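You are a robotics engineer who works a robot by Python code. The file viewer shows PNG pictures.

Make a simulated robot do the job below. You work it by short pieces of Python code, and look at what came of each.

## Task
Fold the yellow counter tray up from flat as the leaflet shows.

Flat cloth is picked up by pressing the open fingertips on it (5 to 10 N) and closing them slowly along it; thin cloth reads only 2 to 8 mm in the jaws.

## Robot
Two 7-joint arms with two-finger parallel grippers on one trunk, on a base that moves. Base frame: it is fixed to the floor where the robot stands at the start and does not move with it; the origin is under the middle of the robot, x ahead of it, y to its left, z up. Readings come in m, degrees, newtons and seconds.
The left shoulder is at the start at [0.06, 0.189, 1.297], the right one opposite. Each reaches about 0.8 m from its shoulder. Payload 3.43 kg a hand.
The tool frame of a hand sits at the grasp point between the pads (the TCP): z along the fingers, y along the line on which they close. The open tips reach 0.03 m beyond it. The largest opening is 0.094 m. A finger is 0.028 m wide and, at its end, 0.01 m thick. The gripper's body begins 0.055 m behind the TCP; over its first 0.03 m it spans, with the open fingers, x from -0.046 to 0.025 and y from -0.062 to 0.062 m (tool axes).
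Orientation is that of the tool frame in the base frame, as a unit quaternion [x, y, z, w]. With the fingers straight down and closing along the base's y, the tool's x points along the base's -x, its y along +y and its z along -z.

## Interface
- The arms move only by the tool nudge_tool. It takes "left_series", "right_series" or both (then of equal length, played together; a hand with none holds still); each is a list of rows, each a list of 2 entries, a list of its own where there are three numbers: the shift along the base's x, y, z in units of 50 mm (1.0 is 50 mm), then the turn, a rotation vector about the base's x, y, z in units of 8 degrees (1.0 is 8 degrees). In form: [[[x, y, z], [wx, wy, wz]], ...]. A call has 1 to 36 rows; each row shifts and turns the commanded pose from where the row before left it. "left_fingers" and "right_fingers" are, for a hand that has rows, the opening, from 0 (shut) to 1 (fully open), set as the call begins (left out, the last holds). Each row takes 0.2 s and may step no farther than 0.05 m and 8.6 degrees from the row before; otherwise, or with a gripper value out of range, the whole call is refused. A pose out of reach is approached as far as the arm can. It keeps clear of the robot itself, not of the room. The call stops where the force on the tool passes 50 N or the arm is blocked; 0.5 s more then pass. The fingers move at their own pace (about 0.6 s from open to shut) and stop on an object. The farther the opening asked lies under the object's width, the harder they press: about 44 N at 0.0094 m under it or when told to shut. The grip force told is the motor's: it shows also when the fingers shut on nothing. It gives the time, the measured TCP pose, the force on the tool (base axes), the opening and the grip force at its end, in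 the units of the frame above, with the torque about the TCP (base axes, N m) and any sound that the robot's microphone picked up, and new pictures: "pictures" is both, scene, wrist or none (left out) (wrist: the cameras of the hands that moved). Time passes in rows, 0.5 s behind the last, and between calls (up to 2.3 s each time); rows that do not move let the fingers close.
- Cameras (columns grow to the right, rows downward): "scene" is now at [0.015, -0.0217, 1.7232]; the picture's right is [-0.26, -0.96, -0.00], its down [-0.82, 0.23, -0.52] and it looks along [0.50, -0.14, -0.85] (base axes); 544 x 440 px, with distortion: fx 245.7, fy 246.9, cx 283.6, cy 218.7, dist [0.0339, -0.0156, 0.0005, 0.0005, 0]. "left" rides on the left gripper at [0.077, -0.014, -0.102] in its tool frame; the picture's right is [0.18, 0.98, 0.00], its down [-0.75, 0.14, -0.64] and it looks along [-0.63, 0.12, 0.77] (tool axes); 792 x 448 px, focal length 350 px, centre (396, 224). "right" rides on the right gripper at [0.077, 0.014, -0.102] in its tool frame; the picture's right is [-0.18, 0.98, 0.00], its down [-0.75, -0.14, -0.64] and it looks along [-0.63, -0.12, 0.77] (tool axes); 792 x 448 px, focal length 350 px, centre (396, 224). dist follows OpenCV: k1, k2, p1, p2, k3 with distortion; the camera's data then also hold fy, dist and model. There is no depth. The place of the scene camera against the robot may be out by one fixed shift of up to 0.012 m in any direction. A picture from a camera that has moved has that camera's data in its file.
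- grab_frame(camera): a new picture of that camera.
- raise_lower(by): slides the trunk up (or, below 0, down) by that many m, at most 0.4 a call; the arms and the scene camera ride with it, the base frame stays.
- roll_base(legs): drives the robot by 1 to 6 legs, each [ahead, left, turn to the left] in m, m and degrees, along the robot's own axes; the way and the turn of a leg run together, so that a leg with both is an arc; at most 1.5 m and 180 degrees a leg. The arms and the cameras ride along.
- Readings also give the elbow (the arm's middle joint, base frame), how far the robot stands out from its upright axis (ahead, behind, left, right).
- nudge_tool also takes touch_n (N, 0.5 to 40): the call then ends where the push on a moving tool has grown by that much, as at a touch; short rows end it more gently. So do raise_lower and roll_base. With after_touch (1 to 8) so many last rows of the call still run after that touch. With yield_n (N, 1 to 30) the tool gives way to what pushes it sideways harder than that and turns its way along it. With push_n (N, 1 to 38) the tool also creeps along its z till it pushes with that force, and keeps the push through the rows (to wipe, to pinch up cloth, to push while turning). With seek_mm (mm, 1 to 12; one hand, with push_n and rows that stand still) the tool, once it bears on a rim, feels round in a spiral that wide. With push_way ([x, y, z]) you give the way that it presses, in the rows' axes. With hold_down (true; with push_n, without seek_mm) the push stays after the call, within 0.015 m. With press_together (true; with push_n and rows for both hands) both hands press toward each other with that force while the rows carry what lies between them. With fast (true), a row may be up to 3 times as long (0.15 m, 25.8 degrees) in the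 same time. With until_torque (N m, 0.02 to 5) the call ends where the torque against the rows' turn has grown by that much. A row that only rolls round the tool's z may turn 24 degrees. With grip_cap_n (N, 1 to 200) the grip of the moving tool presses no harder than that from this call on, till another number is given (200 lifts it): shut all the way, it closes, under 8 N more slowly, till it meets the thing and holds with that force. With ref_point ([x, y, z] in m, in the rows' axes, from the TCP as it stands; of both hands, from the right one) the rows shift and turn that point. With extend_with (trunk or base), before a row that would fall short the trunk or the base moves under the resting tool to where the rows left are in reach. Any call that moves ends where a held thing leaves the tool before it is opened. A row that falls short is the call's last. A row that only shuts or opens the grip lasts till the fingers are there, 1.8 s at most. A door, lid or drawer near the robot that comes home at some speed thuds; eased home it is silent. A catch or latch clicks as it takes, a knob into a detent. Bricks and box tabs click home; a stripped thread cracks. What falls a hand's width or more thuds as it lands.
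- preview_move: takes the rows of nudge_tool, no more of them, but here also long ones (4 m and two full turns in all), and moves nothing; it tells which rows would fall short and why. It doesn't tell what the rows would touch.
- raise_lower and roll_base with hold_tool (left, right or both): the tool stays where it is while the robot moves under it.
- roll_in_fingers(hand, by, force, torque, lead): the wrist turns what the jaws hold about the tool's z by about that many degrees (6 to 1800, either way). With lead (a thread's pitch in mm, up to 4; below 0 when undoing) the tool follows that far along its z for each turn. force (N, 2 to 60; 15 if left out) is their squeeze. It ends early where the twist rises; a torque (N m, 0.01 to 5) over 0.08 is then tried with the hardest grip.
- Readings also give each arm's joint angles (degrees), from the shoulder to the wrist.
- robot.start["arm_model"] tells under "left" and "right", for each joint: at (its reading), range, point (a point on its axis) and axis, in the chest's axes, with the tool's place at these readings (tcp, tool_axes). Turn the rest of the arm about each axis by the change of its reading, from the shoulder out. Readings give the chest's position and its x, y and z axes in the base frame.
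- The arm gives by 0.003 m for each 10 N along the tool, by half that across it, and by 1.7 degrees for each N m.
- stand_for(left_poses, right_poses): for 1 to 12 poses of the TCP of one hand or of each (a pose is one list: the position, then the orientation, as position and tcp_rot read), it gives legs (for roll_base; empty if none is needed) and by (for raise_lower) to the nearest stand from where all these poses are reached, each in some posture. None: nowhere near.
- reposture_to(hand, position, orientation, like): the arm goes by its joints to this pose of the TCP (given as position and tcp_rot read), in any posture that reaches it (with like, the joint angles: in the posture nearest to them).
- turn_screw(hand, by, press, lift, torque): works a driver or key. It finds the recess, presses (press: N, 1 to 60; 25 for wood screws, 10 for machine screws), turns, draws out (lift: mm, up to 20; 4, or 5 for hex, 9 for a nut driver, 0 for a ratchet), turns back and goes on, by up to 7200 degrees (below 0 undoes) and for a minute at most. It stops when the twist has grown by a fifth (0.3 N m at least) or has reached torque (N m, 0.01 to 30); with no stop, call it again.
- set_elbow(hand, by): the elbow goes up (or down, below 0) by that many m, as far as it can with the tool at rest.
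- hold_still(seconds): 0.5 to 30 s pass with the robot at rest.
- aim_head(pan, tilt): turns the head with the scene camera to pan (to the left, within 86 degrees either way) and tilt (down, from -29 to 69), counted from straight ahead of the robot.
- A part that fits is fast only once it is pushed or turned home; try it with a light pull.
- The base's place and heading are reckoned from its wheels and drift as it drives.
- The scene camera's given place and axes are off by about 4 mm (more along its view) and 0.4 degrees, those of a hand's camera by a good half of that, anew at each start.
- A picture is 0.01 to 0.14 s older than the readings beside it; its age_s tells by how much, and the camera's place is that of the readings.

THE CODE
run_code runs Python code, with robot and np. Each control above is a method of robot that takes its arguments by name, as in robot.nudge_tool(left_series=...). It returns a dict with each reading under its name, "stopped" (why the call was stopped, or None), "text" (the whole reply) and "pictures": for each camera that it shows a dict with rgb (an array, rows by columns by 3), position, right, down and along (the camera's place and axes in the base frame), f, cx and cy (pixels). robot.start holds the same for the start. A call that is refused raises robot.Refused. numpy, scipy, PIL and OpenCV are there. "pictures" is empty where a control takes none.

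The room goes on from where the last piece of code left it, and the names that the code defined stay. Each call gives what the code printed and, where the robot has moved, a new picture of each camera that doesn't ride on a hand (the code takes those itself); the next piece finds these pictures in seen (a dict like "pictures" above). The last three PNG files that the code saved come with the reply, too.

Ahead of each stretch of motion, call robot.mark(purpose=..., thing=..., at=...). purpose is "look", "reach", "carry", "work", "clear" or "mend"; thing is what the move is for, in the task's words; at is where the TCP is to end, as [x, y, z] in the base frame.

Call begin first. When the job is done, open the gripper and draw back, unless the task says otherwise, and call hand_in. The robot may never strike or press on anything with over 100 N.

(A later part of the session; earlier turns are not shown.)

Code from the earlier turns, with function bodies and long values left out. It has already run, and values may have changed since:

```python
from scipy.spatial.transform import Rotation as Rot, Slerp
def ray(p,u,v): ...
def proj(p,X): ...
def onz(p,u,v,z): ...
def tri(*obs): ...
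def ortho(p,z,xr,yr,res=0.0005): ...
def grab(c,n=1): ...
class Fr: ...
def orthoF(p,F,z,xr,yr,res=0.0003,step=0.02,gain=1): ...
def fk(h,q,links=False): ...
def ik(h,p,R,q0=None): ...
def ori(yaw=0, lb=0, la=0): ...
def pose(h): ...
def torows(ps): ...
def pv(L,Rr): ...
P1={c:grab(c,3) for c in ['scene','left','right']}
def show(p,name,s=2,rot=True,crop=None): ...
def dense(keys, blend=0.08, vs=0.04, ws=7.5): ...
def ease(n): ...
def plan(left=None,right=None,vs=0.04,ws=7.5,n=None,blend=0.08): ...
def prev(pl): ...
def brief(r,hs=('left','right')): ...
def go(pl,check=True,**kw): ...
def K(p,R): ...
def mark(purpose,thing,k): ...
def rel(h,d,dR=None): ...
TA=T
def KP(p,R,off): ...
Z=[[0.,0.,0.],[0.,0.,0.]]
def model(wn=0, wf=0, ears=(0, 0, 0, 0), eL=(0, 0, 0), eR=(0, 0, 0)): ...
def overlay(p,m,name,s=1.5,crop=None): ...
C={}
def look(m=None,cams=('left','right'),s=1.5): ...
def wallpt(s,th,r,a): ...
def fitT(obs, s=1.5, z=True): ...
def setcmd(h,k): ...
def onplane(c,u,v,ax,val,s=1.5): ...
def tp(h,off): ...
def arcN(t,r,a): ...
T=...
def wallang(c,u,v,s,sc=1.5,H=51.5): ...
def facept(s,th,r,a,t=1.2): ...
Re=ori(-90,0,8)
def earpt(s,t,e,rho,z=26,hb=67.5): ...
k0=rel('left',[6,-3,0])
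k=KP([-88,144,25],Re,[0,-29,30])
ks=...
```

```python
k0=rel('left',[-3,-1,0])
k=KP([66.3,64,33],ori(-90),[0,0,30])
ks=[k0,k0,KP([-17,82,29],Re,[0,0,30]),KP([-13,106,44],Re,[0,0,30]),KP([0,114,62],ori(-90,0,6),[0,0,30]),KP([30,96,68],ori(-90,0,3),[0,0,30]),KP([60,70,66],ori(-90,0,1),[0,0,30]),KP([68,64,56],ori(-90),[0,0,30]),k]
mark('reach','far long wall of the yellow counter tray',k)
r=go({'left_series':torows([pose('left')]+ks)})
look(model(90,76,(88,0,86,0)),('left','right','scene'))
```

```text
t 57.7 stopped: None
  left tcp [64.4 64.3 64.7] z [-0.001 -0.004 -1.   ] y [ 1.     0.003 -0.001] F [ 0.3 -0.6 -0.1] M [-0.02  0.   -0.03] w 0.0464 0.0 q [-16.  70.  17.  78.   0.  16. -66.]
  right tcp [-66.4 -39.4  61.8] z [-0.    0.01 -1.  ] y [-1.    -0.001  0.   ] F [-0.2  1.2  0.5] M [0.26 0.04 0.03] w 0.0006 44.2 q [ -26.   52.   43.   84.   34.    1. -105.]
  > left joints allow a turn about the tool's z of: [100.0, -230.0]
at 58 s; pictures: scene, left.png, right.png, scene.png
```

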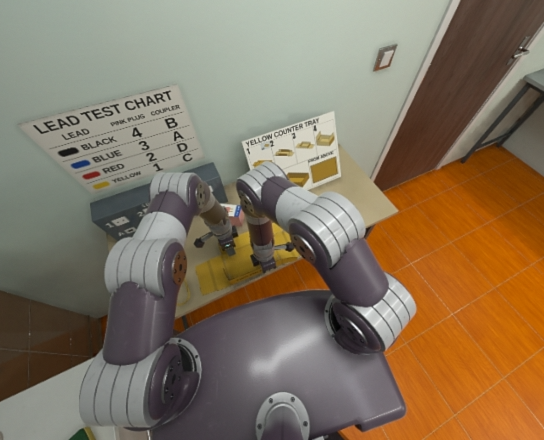

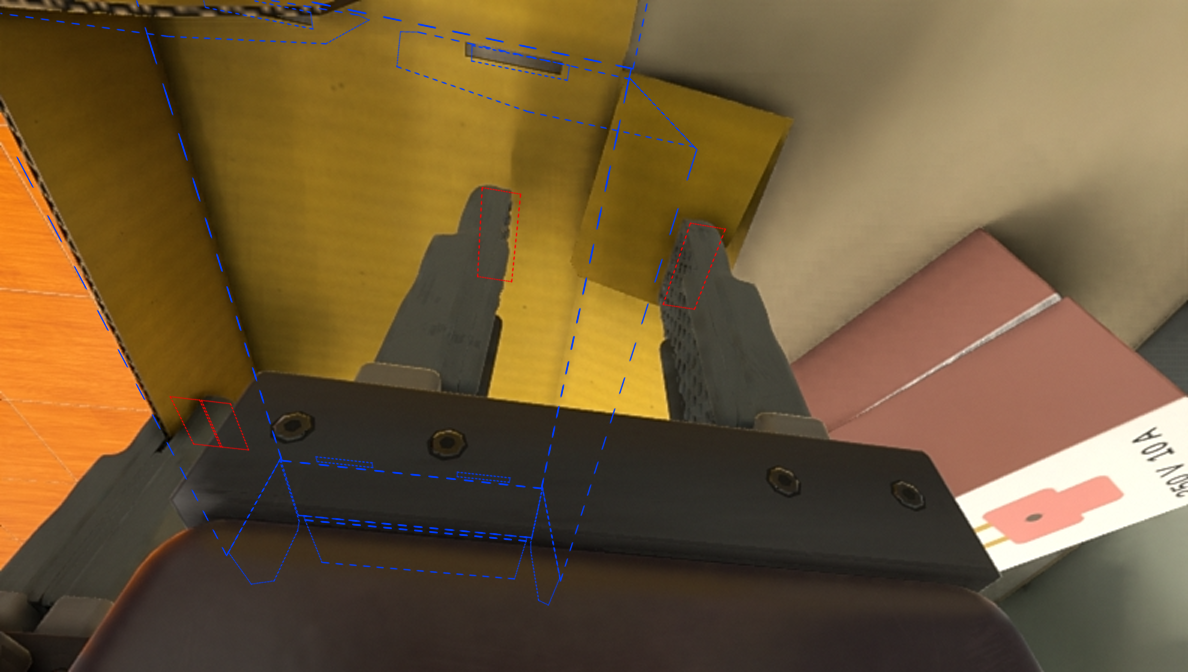

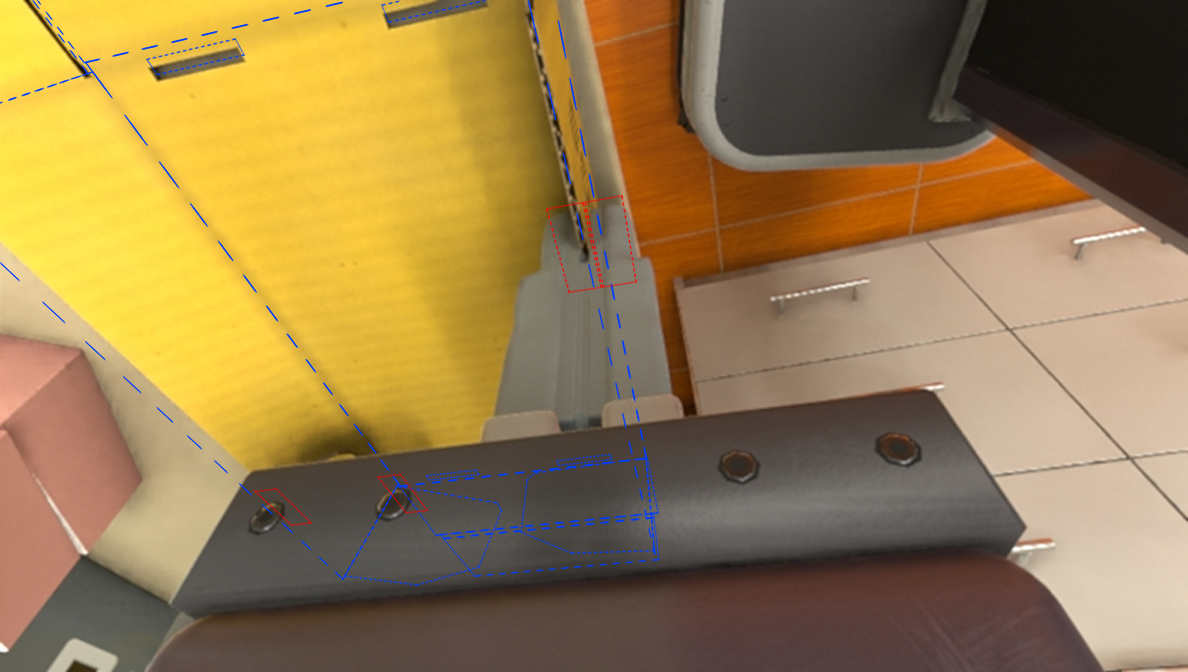

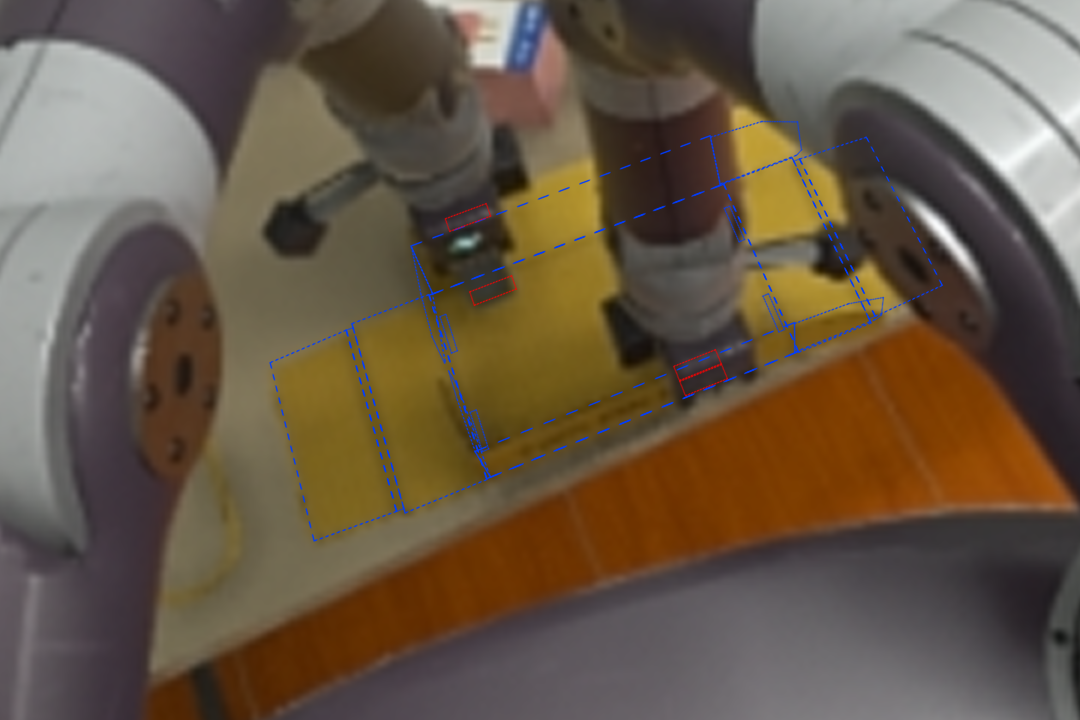

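```python
print(wallang('right',100,338,1))
k=KP([70,62,92],ori(-90,3),[0,0,30])
mark('mend','far long wall of the yellow counter tray',k)
r=go(plan(left=[k],vs=0.022))
look(model(90,70,(80,0,90,0)),('left','right','scene'))
```

```text
[83.3, 24.7]
t 59.6 stopped: None
  left tcp [ 73.3  62.3 118.4] z [-0.051  0.007 -0.999] y [ 0.999  0.001 -0.051] F [-0.5 -0.1 -0.1] M [-0.02 -0.01  0.02] w 0.0464 0.0 q [-15.  63.  15.  81.   2.  25. -68.]
  right tcp [-66.4 -39.4  61.9] z [ 0.001  0.009 -1.   ] y [-1.     0.    -0.001] F [ 0.8 -0.9  1.9] M [ 0.16 -0.    0.04] w 0.0006 44.3 q [ -26.   52.   43.   84.   34.    1. -105.]
  > left joints allow a turn about the tool's z of: [100.0, -240.0]
at 60 s; pictures: scene, left.png, right.png, scene.png
```

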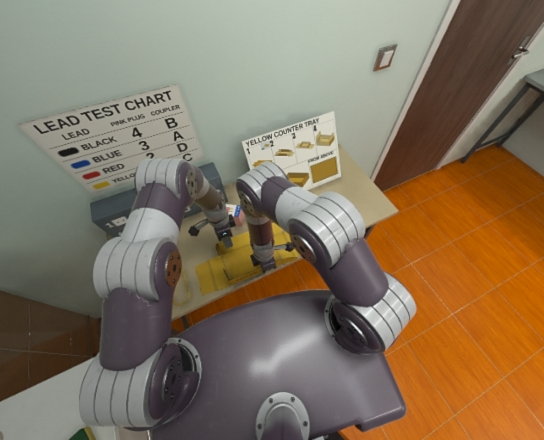

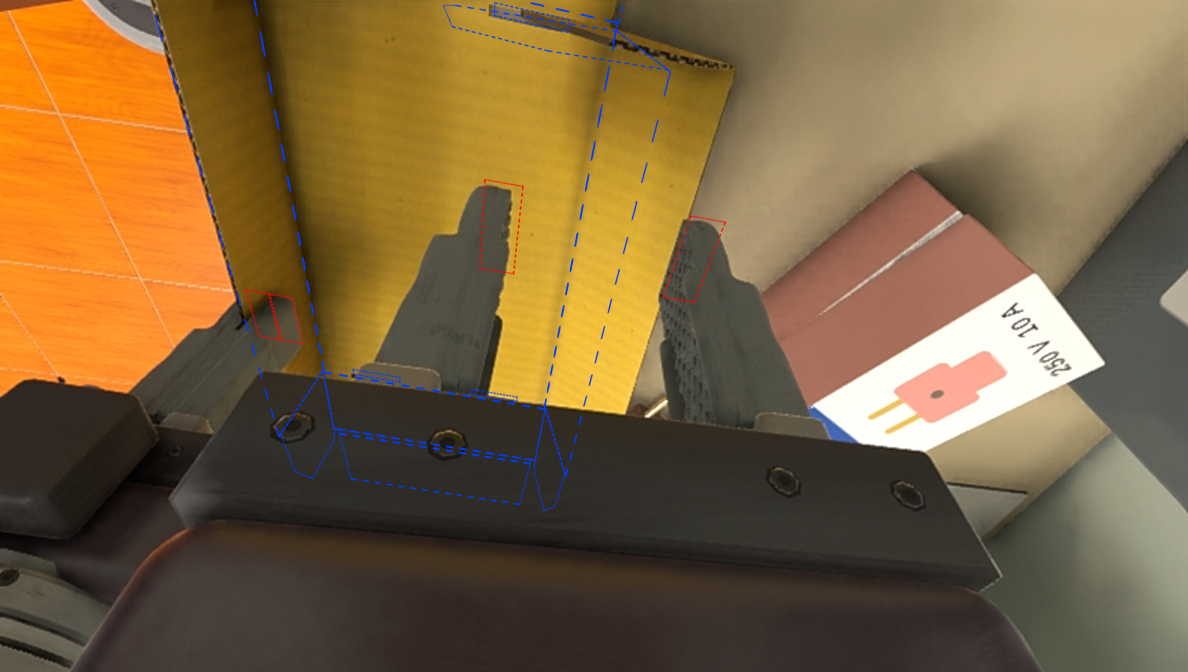

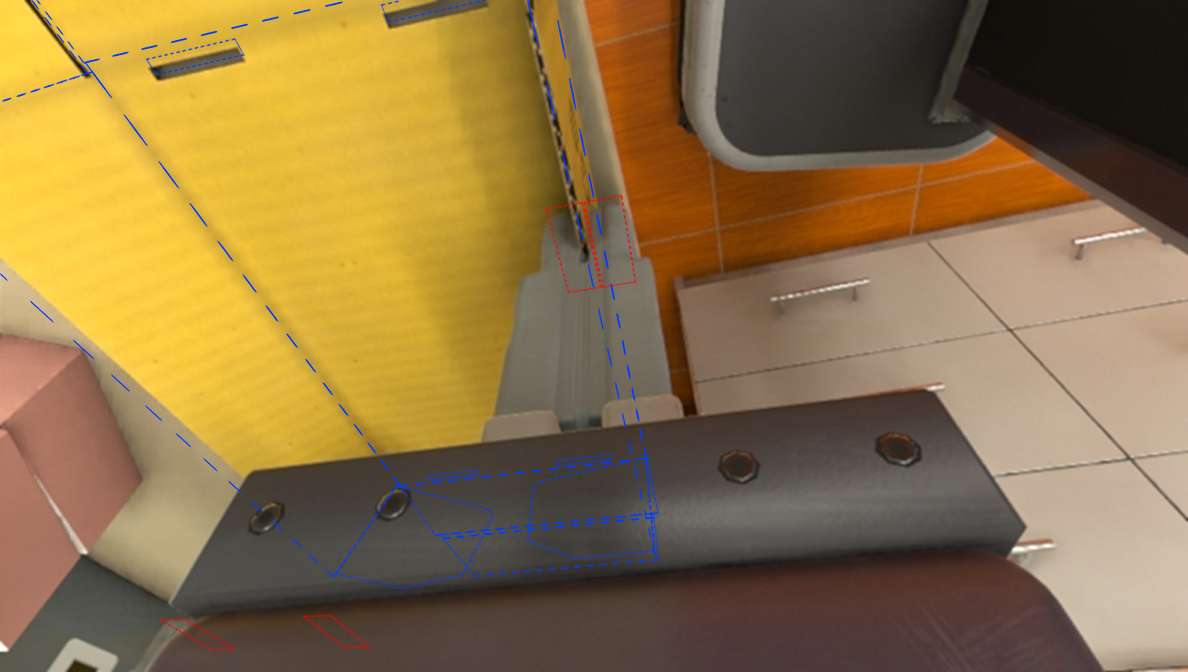

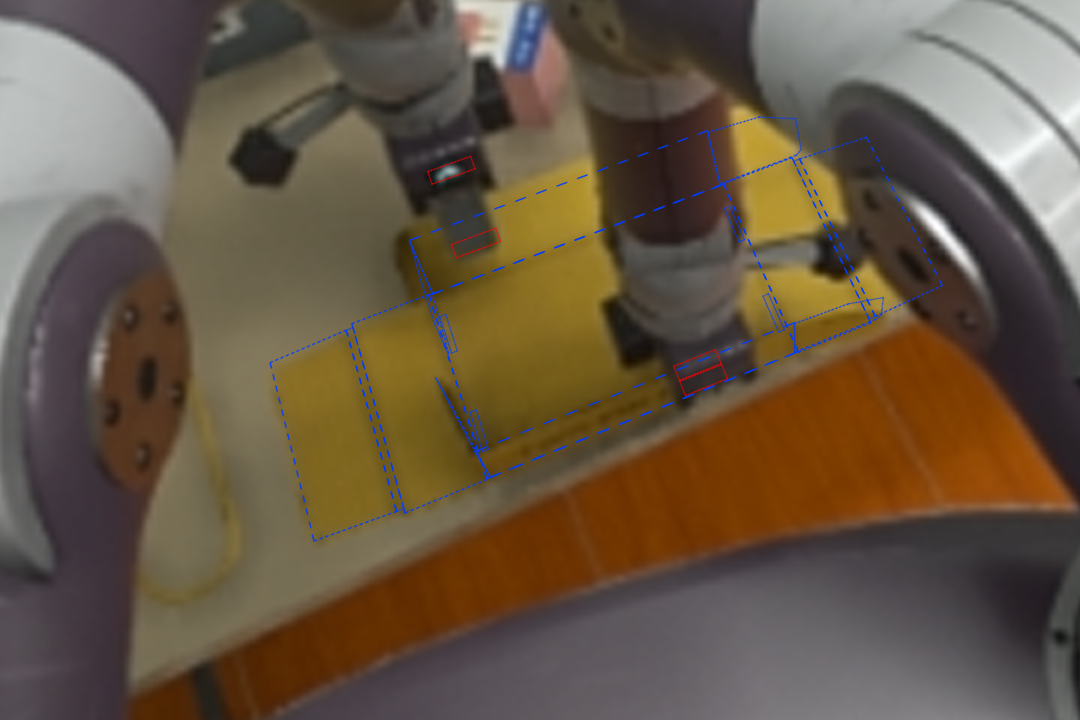

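```python
print(wallang('left',700,183,1))
tA=[0,34.5,30]
k=KP([66.3,62,33],ori(-90),[0,0,30])
ks=[KP([116,62,64],ori(-90,7),tA),KP([120,62,36],ori(-90,10),tA),KP([113,62,17],ori(-90,11),tA)]
ks+=[KP(wallpt(1,th,52,62),ori(-90,11),[0,34.5,30-d]) for th,d in((42,15),(58,14),(75,13))]+[KP(facept(1,91,38,62),ori(-90,8),tA),KP([51,62,35],ori(-90,3),[0,0,30]),k]
mark('mend','far long wall of the yellow counter tray',k)
r=go({'left_series':torows([pose('left')]+ks)},left_fingers=0.7)
look(model(90,80,(80,0,88,0)),('left','right'))
```

```text
[36.6, -10.4]
t 61.9 stopped: None
  left tcp [68.5 62.5 63.5] z [ 0.002 -0.004 -1.   ] y [1.    0.001 0.002] F [ 1.2  0.3 -0.1] M [ 0.02 -0.05  0.03] w 0.0656 0.1 q [-16.  69.  18.  76.   0.  17. -67.]
  right tcp [-66.7 -39.4  61.8] z [-0.001  0.008 -1.   ] y [-1.    -0.001  0.001] F [-0.2  1.5  1. ] M [0.15 0.05 0.01] w 0.0006 43.8 q [ -26.   52.   42.   84.   34.    1. -105.]
  > left joints allow a turn about the tool's z of: [100.0, -240.0]
at 62 s; pictures: scene, left.png, right.png
```

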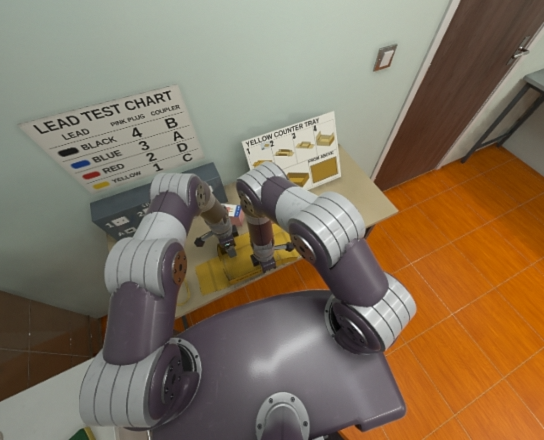

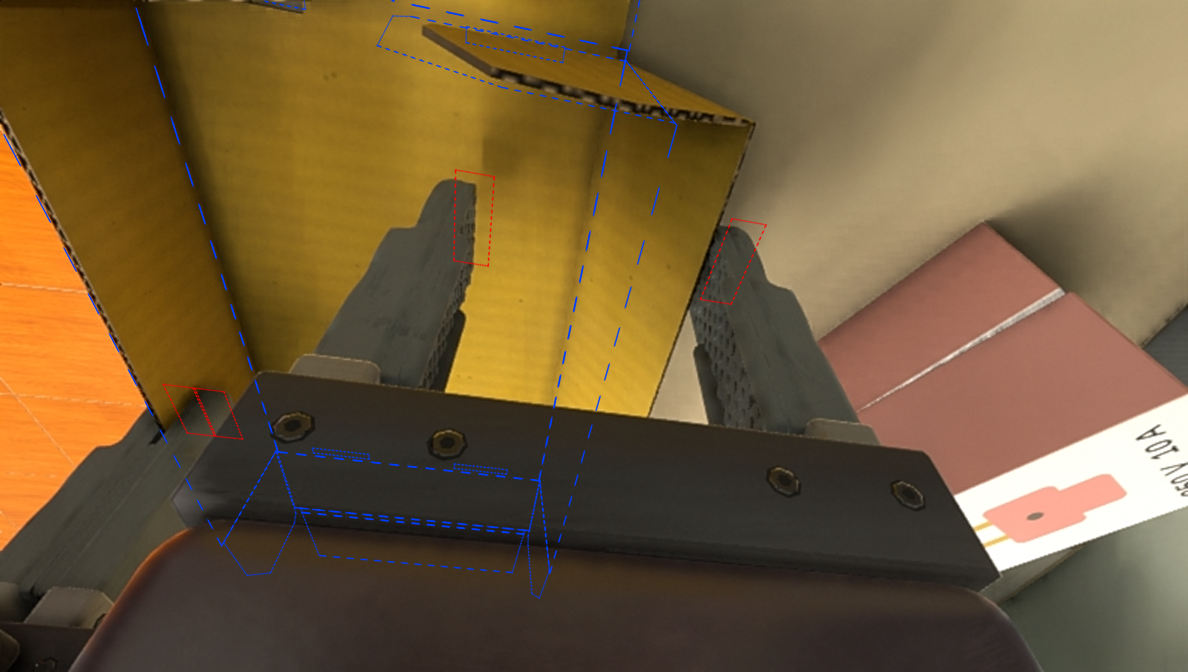

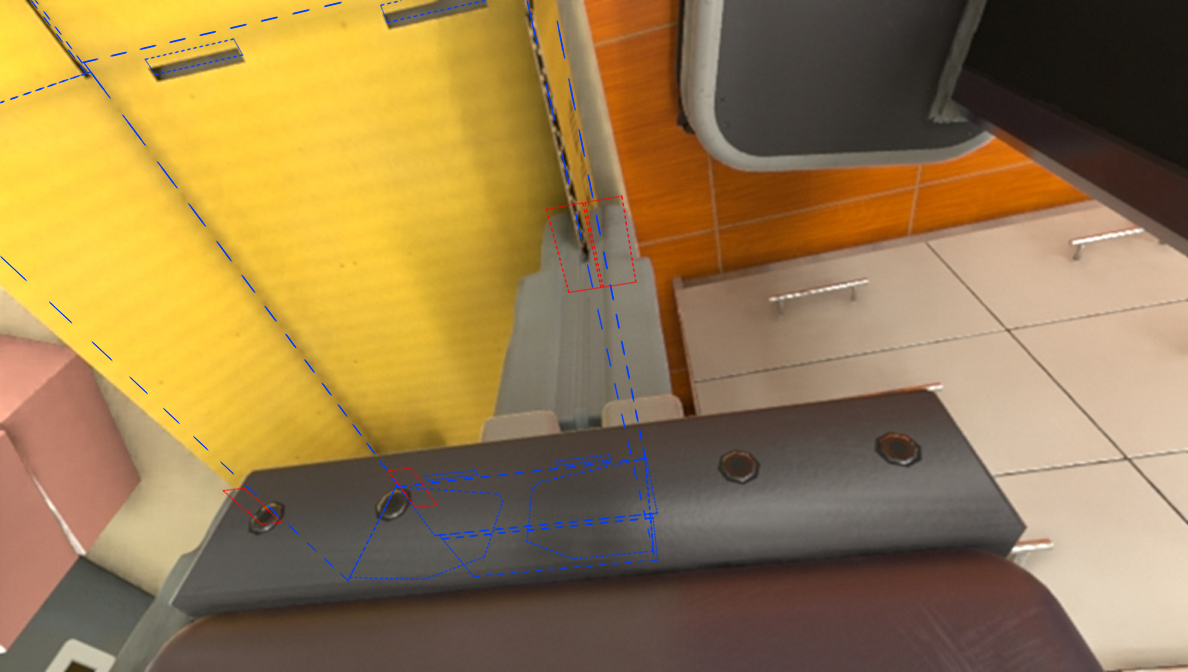

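```python
print(wallang('left',720,219,1))
CRF=[0,-0.5,62]
k=KP([66,62,0.3],ori(-90,15),CRF)
mark('mend','far long wall of the yellow counter tray',k)
r=go(plan(left=[k],n=2,ws=8))
r=go({'left_series':[Z]},check=False,left_fingers=0.0)
print(tp('left',CRF))
```

```text
[56.6, -17.4]
t 62.7 stopped: None
  left tcp [80.2 61.3 58.6] z [-0.264 -0.003 -0.965] y [ 0.965  0.001 -0.264] F [0.1 0.7 0.8] M [-0.01  0.02  0.01] w 0.0656 0.0 q [-13.  82.   8.  60.   8.  45. -76.]
  right tcp [-66.3 -39.4  61.8] z [ 0.001  0.009 -1.   ] y [-1.    -0.001 -0.001] F [ 0.9 -0.5  0.6] M [ 0.16 -0.01 -0.01] w 0.0006 44.8 q [ -26.   52.   43.   84.   34.    1. -105.]
  > left joints allow a turn about the tool's z of: [90.0, -240.0]
t 63.4 stopped: None
  left tcp [81.6 61.8 59.5] z [-0.264 -0.002 -0.965] y [ 0.965 -0.003 -0.264] F [3.1 0.7 0.3] M [-0.   -0.12  0.04] w 0.0008 44.1 q [-13.  82.   8.  59.   8.  45. -76.]
  right tcp [-66.8 -38.4  61.9] z [-0.001  0.008 -1.   ] y [-1.    -0.001  0.001] F [-2.2 -0.7  1.8] M [0.21 0.14 0.07] w 0.0006 44.0 q [ -26.   52.   42.   84.   34.    1. -105.]
  > left joints allow a turn about the tool's z of: [90.0, -240.0]
[64.7 61.6 -0.2]
at 63 s; pictures: scene
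```

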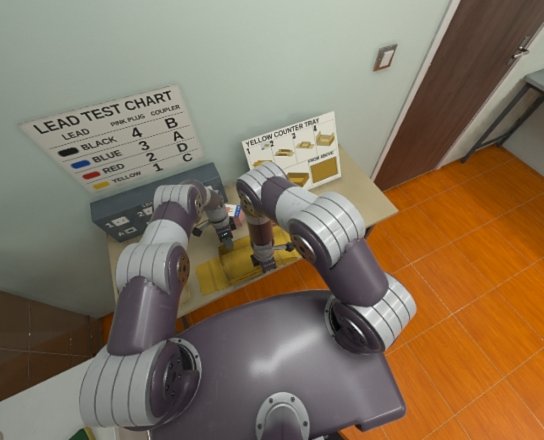

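```python
Rr=ori(90,0,-8)
kl=KP([65.8,61.6,0.8],ori(-90),CRF)
kr=KP([-94,-143,18],Rr,[0,29,30])
pl=plan(left=[kl],right=[kr],vs=0.028)
for h in pl: pl[h]=[Z]+pl[h]
mark('reach','near right ear of the yellow counter tray',kr)
r=go(pl,right_fingers=0.5)
print(tp('left',CRF))
look(model(84,90,(80,-10,88,0)),('left','right'))
```

```text
t 65.8 stopped: None
  left tcp [63.8 60.3 63.7] z [ 0.  0. -1.] y [1.    0.004 0.   ] F [-0.3 -0.3  0.5] M [ 0.04  0.06 -0.04] w 0.0008 44.1 q [-16.  69.  18.  76.  -0.  17. -66.]
  right tcp [ -63.8 -148.8   48.4] z [-0.     0.133 -0.991] y [-1.    -0.002 -0.   ] F [0.  0.5 0.7] M [ 0.    0.03 -0.01] w 0.0467 0.0 q [  -2.   38.   79.   53.   35.   13. -130.]
  > left joints allow a turn about the tool's z of: [100.0, -230.0]
  > right joints allow a turn about the tool's z of: [360.0, -50.0]
[63.3 60.3  1.7]
at 66 s; pictures: scene, left.png, right.png
```

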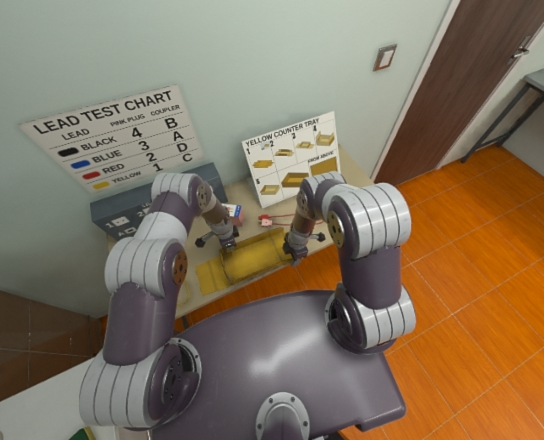

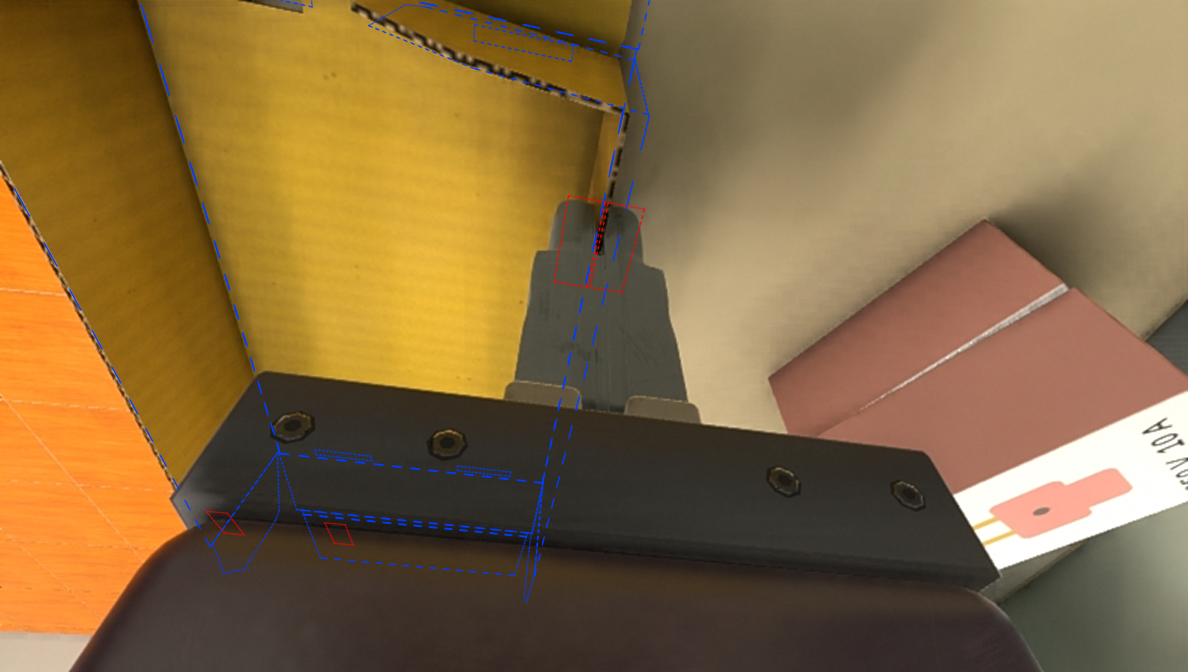

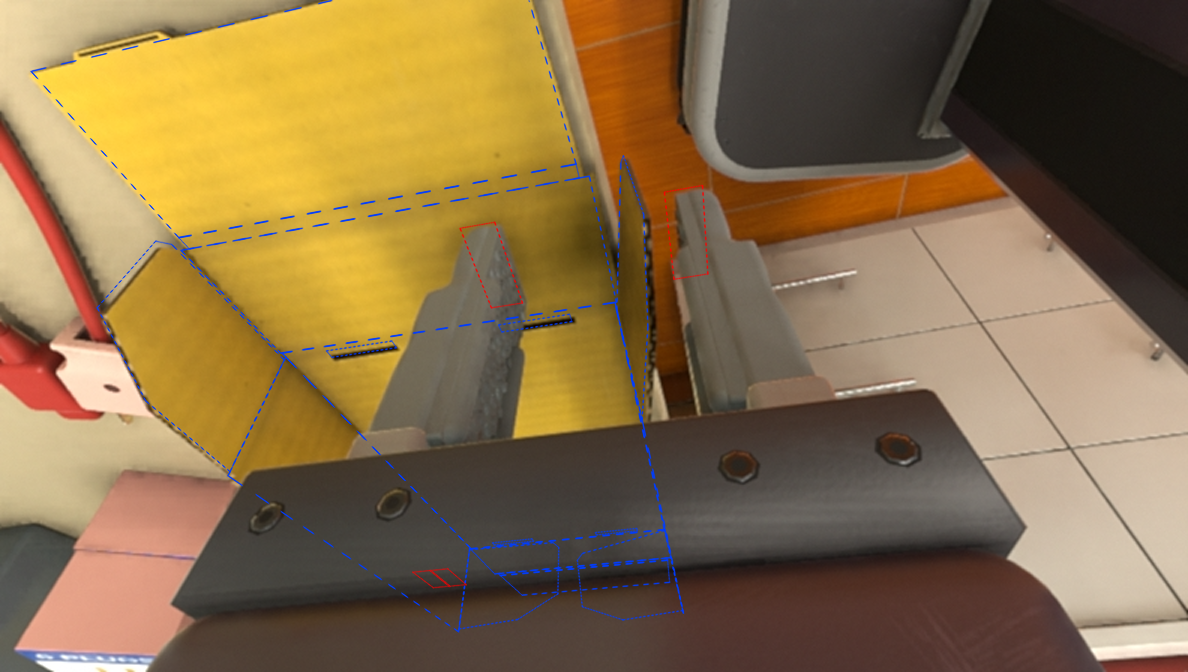

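```python
ks=[KP(earpt(-1,-1,e,rho,15,68),Rr,[0,29,30]) for e,rho in((0,43),(27,44),(54,44),(80,42),(105,41),(128,39),(146,38),(158,37),(164,37))]
mark('work','near right ear of the yellow counter tray',ks[-1])
r=go({'right_series':torows([pose('right')]+ks)})
look(model(82,90,(80,160,88,0)),('right',))
```

```text
t 68.0 stopped: None
  left tcp [63.7 60.6 63.6] z [-0.002  0.001 -1.   ] y [ 1.     0.001 -0.002] F [0.2 0.5 0.1] M [ 0.04  0.04 -0.08] w 0.0008 43.7 q [-16.  69.  18.  76.  -0.  17. -66.]
  right tcp [-21.2 -72.7  43.8] z [ 0.008  0.14  -0.99 ] y [-1.     0.001 -0.007] F [ 1.4 -0.6  0.5] M [-0.03  0.01 -0.03] w 0.0467 0.0 q [ -14.   47.   67.   52.   31.   15. -114.]
  > right joints allow a turn about the tool's z of: [360.0, -70.0]
at 68 s; pictures: scene, right.png
```

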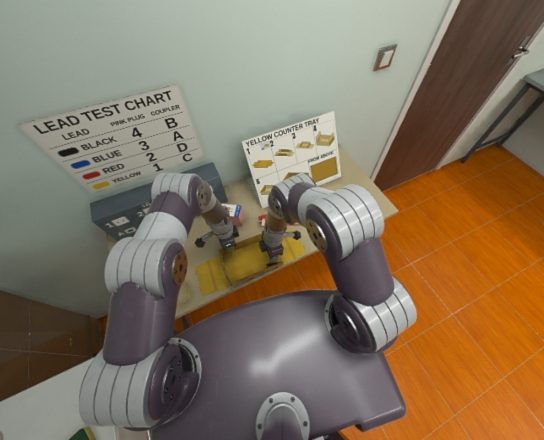

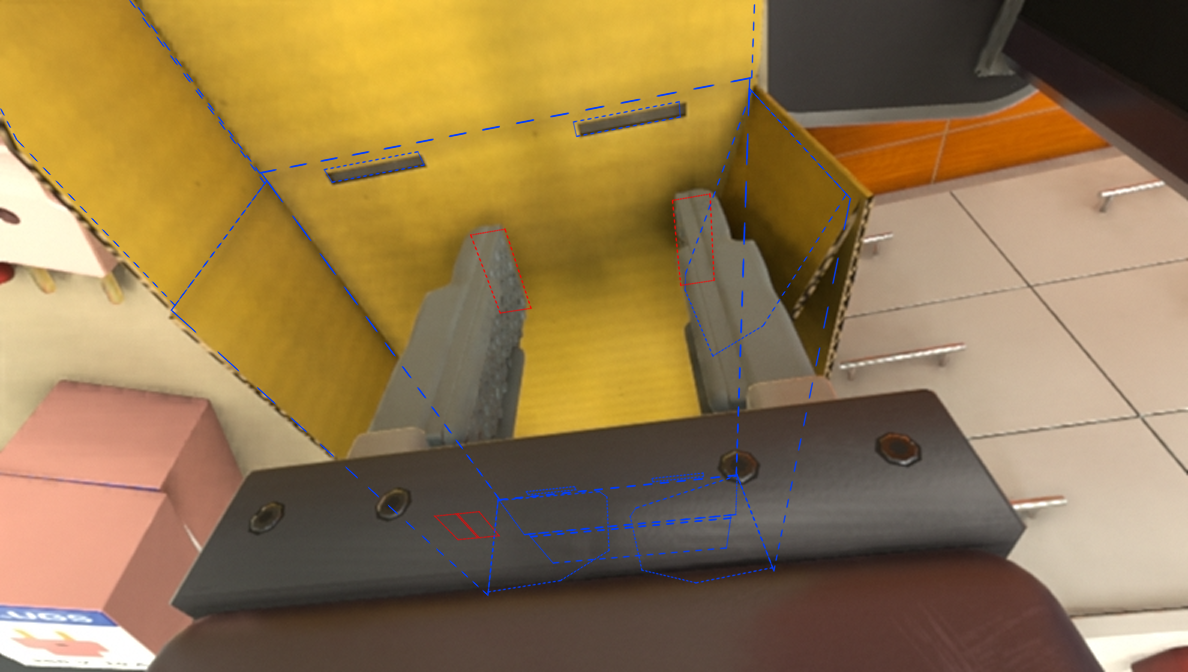

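```python
c0=[0,0,30]
k=KP([84,-142,24],Rr,c0)
ks=[KP(p,Rr,c0) for p in([-22,-88,15],[-18,-124,19],[2,-140,42],[34,-142,60],[68,-142,62],[84,-142,54],[85,-142,36])]+[k]
mark('reach','far right ear of the yellow counter tray',k)
r=go({'right_series':torows([pose('right')]+ks)},right_fingers=0.0)
look(model(77,90,(80,88,88,0)),('right','left'))
```

```text
t 70.0 stopped: None
  left tcp [63.9 60.4 63.6] z [-0.002  0.001 -1.   ] y [ 1.     0.001 -0.002] F [-0.6 -0.3  0.3] M [ 0.02  0.04 -0.04] w 0.0008 43.8 q [-16.  69.  18.  76.  -0.  16. -65.]
  right tcp [  84.8 -147.6   52.4] z [-0.008  0.139 -0.99 ] y [-1.     0.     0.008] F [-0.3 -0.4 -0.6] M [-0.03  0.   -0.02] w 0.0 33.1 q [  -4.   67.   42.   40.   15.   33. -106.]
  > right joints allow a turn about the tool's z of: [280.0, -60.0]
at 70 s; pictures: scene, right.png, left.png
```

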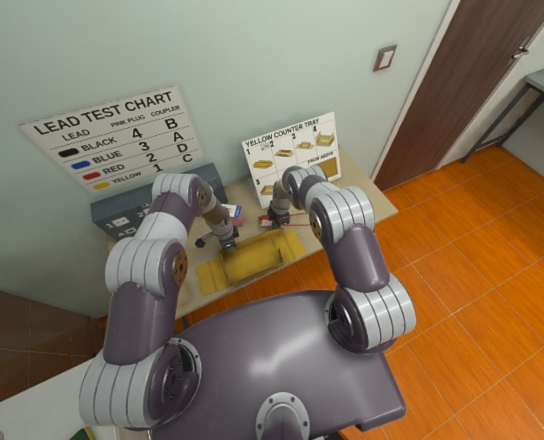

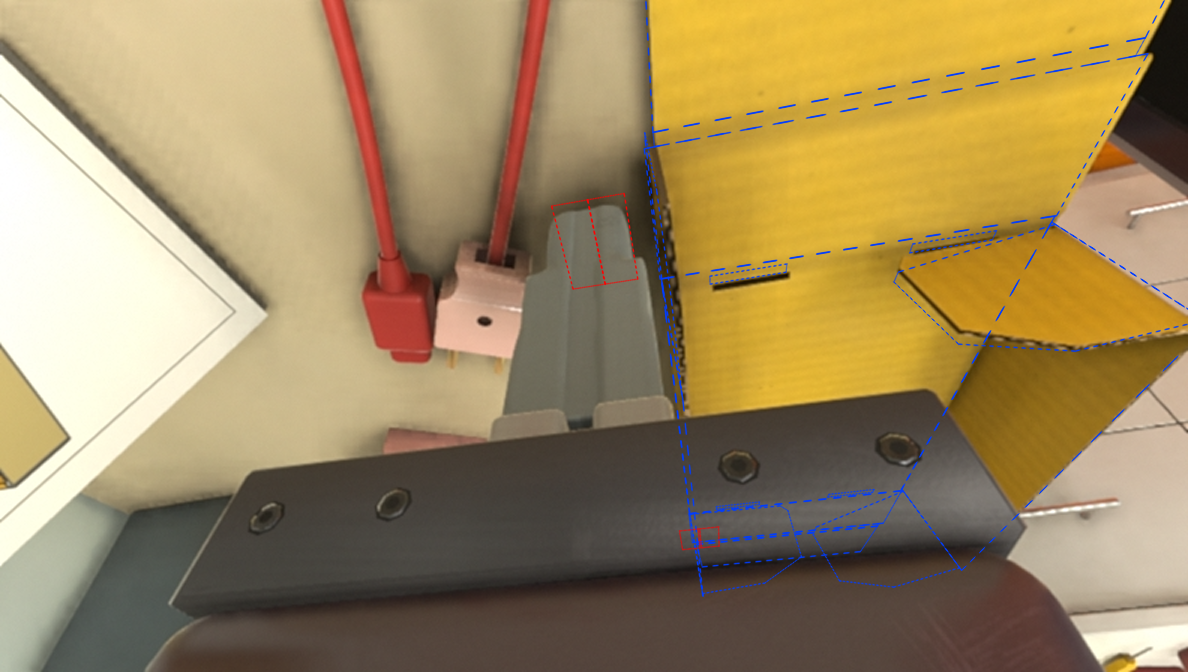

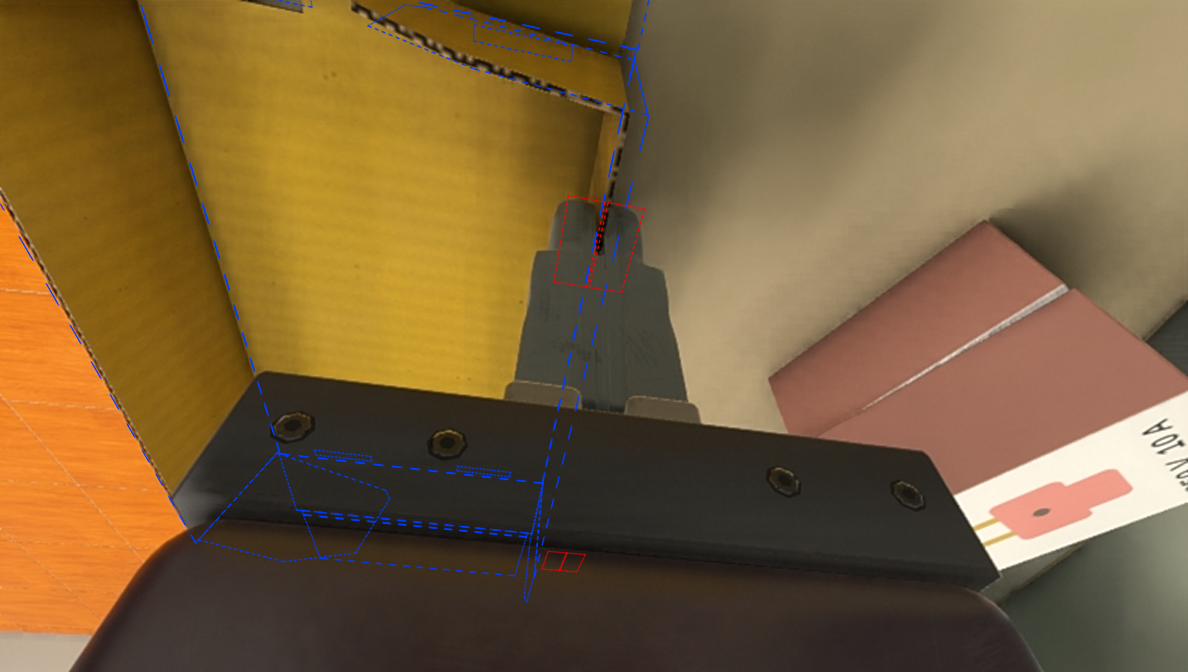

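```python
print('plug screw now',TA.l(onz(C['right'],485/1.5,321/1.5,0.817)),'was',TA.l(onz(P1['left'],599/2,304/2,0.817)))
def earpt2(s,t,e,rho,z,hb=66.3):
    q=np.radians(e); d=np.array([-s*np.sin(q),t*np.cos(q)]); n=np.array([-s*np.cos(q),-t*np.sin(q)])
    h=14*abs(np.sin(q))+10*abs(np.cos(q))+1.2
    return [*(np.array([s*hb,t*102.5])+rho*d-h*n),z]
ks=[KP(earpt2(1,-1,e,rho,27),Rr,c0) for e,rho in((5,41),(30,41),(56,39),(82,36),(106,36),(128,36),(146,35),(158,35),(164,35))]
mark('work','far right ear of the yellow counter tray',ks[-1])
r=go({'right_series':torows([pose('right')]+ks)})
look(model(77,90,(80,87,88,160)),('right',))
```

```text
plug screw now [ 0.133  -0.2398  0.016 ] was [ 0.1029 -0.2379  0.016 ]
t 72.3 stopped: None
  left tcp [64.  60.6 63.7] z [ 0.  0. -1.] y [1.    0.001 0.   ] F [0.3 0.3 0.4] M [0.05 0.04 0.  ] w 0.0008 44.0 q [-16.  70.  18.  76.  -0.  17. -65.]
  right tcp [ 42.5 -76.1  58.1] z [-0.002  0.137 -0.991] y [-1.     0.001  0.002] F [ 0.4 -0.1  0.2] M [-0.    0.01 -0.01] w 0.0 32.8 q [ -13.   57.   51.   49.   20.   24. -103.]
  > right joints allow a turn about the tool's z of: [290.0, -70.0]
at 72 s; pictures: scene, right.png
```

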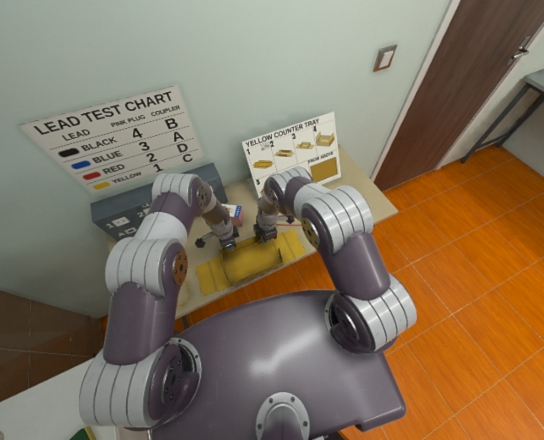

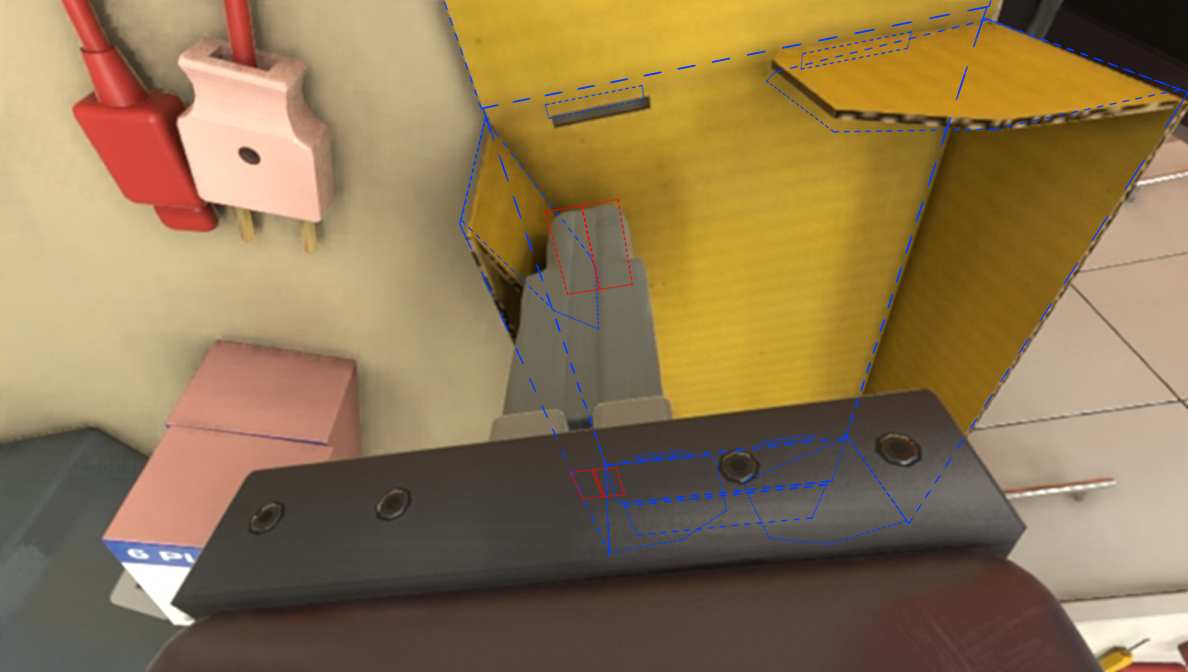

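```python
T=Fr(T.w([-0.0012,0.0008,0]),T.h)
Rs=ori(0,0,-45)
kr=KP([0,-240,10],Rs,c0)
kl0=pose('left')
def about(k,pt,rv):
    Rw=Rot.from_rotvec(T.R.apply(np.radians(rv))); c=T.w(np.array(pt,float)/1000); return (c+Rw.apply(k[0]-c),Rw*k[1])
kl=about(kl0,[0,105.5,-1.5],[-6,0,0])
pl=plan(right=[KP([38,-98,28],Rr,c0),KP([32,-135,31],ori(86,0,-10),c0),KP([8,-228,42],ori(25,0,-36),c0),kr],vs=0.03,ws=8.2,blend=0.03)
n=len(pl['right_series']); print(n)
pl['left_series']=[Z]*(n-3)+plan(left=[kl],n=3)['left_series']
mark('reach','right end wall of the yellow counter tray',kr)
r=go(pl)
look(None,('left','right','scene'))
```

```text
15
PREVIEW: right hand would fall short: row 14, 15 (row 14: joint 6 at its end (1 is at the shoulder); short by 0.01 m and 7.0 degrees; another posture of the arm reaches the last pose; with extend_with the robot looks for a place from which the rows are in reach)
Traceback (most recent call last):
  File "code49", line 13, in <module>
    r=go(pl)
  File "code11", line 35, in go
    if check and not prev(pl): raise RuntimeError('not in reach')
                               ^^^^^^^^^^^^^^^^^^^^^^^^^^^^^^^^^^
RuntimeError: not in reach
at 72 s; pictures: scene
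```

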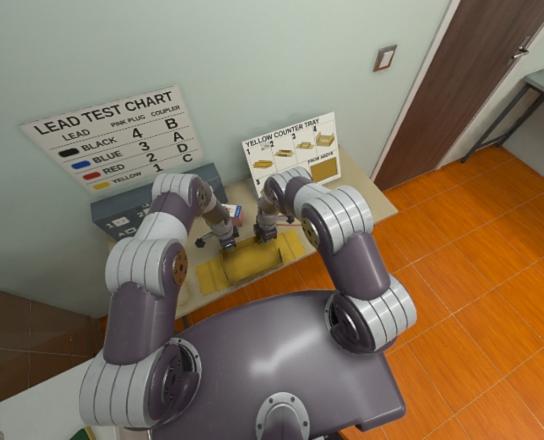

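```python
Rs=ori(0,0,-34)
kr=KP([0,-236,9],Rs,c0)
pl=plan(right=[KP([38,-98,28],Rr,c0),KP([32,-135,31],ori(86,0,-10),c0),KP([6,-232,42],ori(20,0,-29),c0),kr],vs=0.03,ws=8.2,blend=0.03)
n=len(pl['right_series']); print(n)
pl['left_series']=[Z]*(n-3)+plan(left=[kl],n=3)['left_series']
mark('reach','right end wall of the yellow counter tray',kr)
r=go(pl)
look(None,('left','right','scene'))
```

```text
15
t 76.5 stopped: None
  left tcp [65.9 67.7 66.7] z [-0.003 -0.099 -0.995] y [ 1.     0.002 -0.003] F [-0.8 -1.2  0.3] M [0.03 0.02 0.  ] w 0.0008 44.1 q [-13.  66.  22.  76.  22.  14. -91.]
  right tcp [   0.8 -252.5   32.9] z [ 0.001  0.556 -0.831] y [-0.003  0.831  0.556] F [-0.6  0.  -0.2] M [ 0.    0.   -0.04] w 0.0 33.1 q [ 23.  76.  37.  44.  38.  50. -63.]
  > left joints allow a turn about the tool's z of: [80.0, -270.0]
  > right joints allow a turn about the tool's z of: [240.0, -110.0]
at 77 s; pictures: scene, left.png, right.png, scene.png
```

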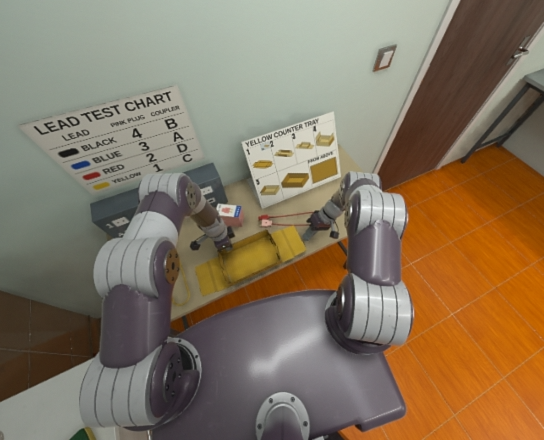

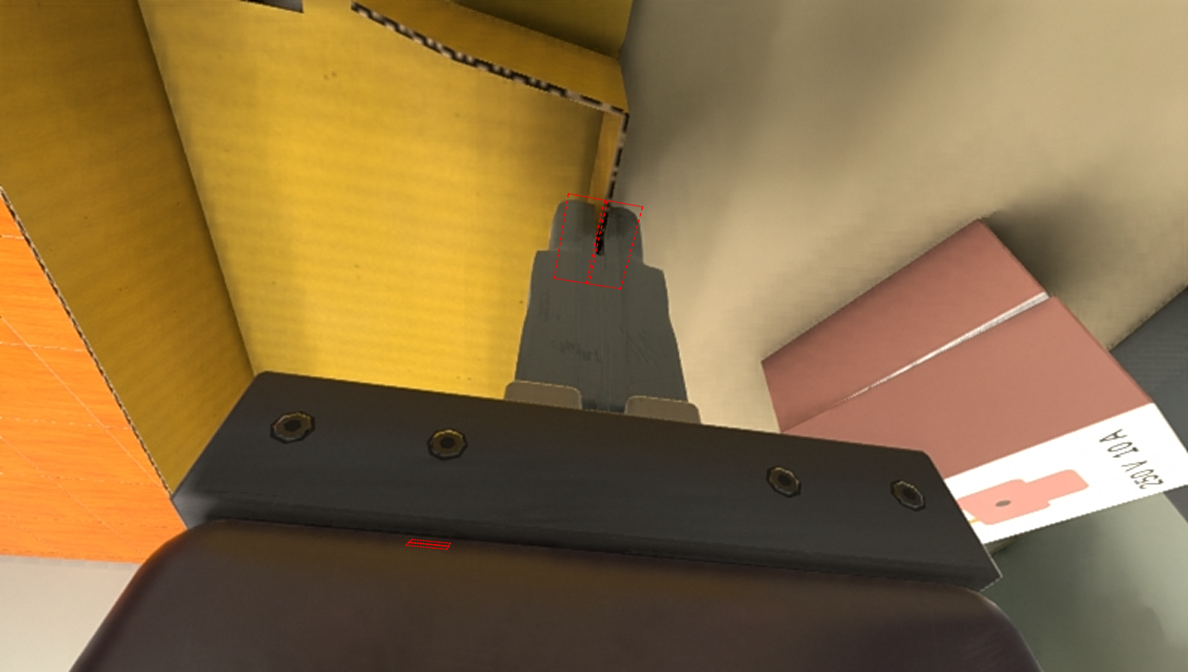

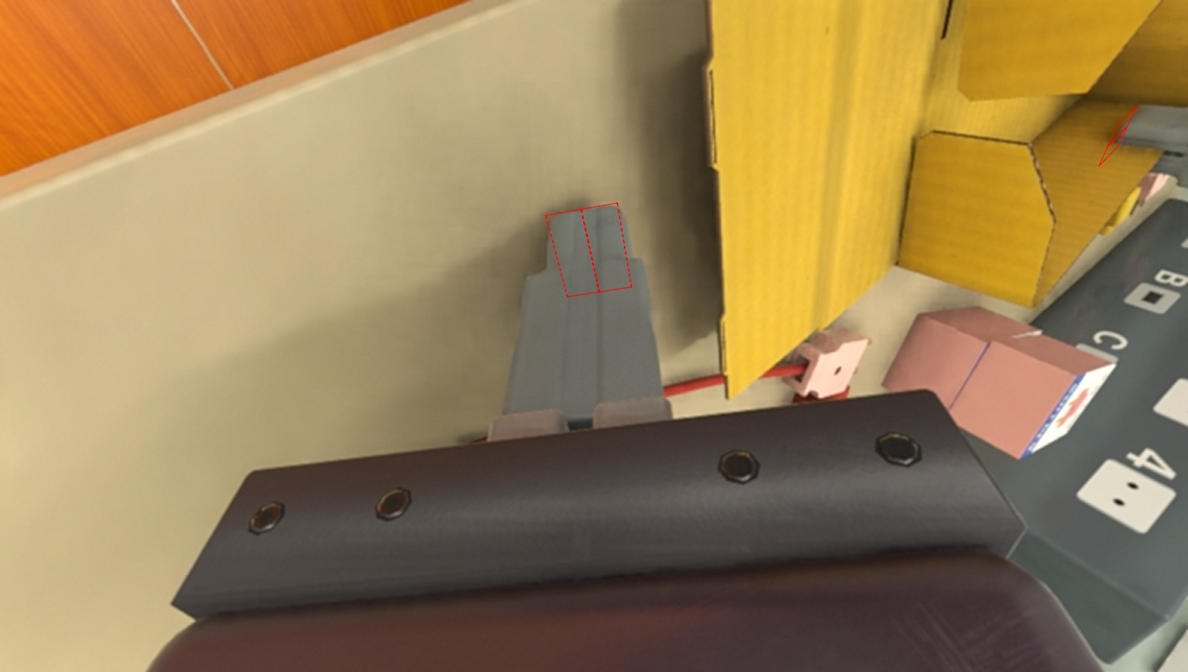

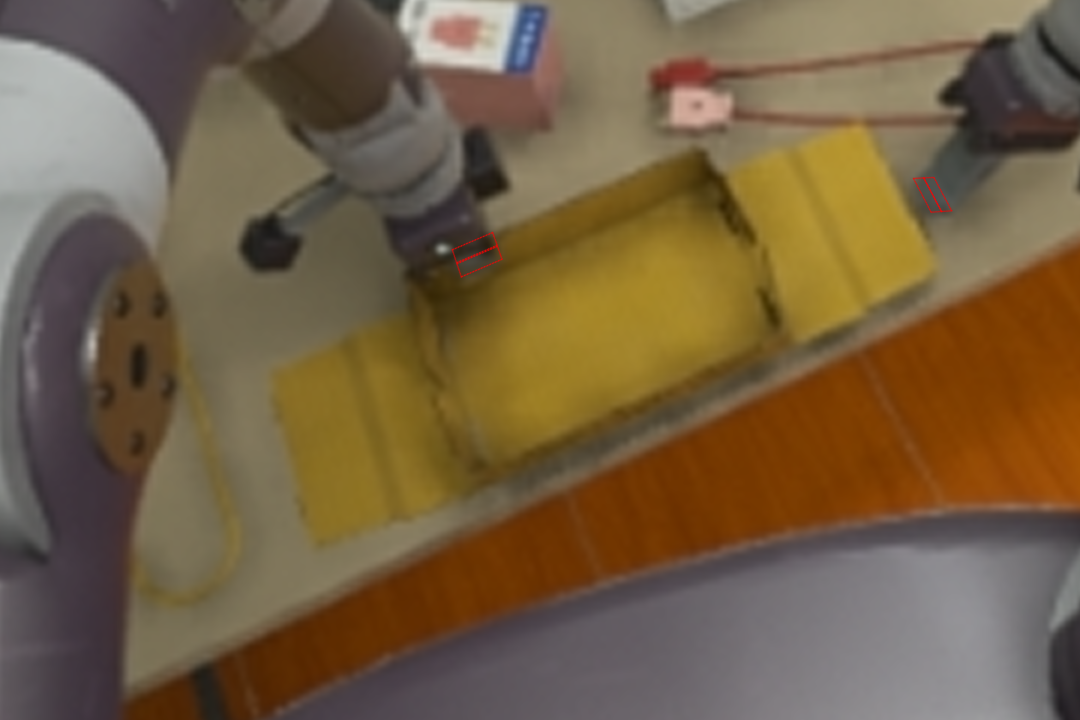

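```python
print(onplane('right',721,250,1,-209.5),onplane('right',730,398,0,62.5),onplane('right',730,398,1,-209.5),onplane('right',718,168,0,-23),onplane('right',706,62,0,-46), onplane('right',899,265,0,67))
print(tp('right',[0,10,30]),tp('right',[0,10,15]),tp('right',[0,-10,30]))
show(C['right'],'a',4,crop=(420,0,792,290))
```

```text
[   2.5 -209.5   33.6] [  62.5 -208.3   34.4] [  60.7 -209.5   35.6] [ -23.  -212.6   36.7] [ -46.  -212.4   34. ] [ 67.  -99.3  25.3]
[   0.8 -227.5   13.5] [   0.8 -235.8   26. ] [   0.9 -244.1    2.4]
at 77 s; pictures: a.png
```

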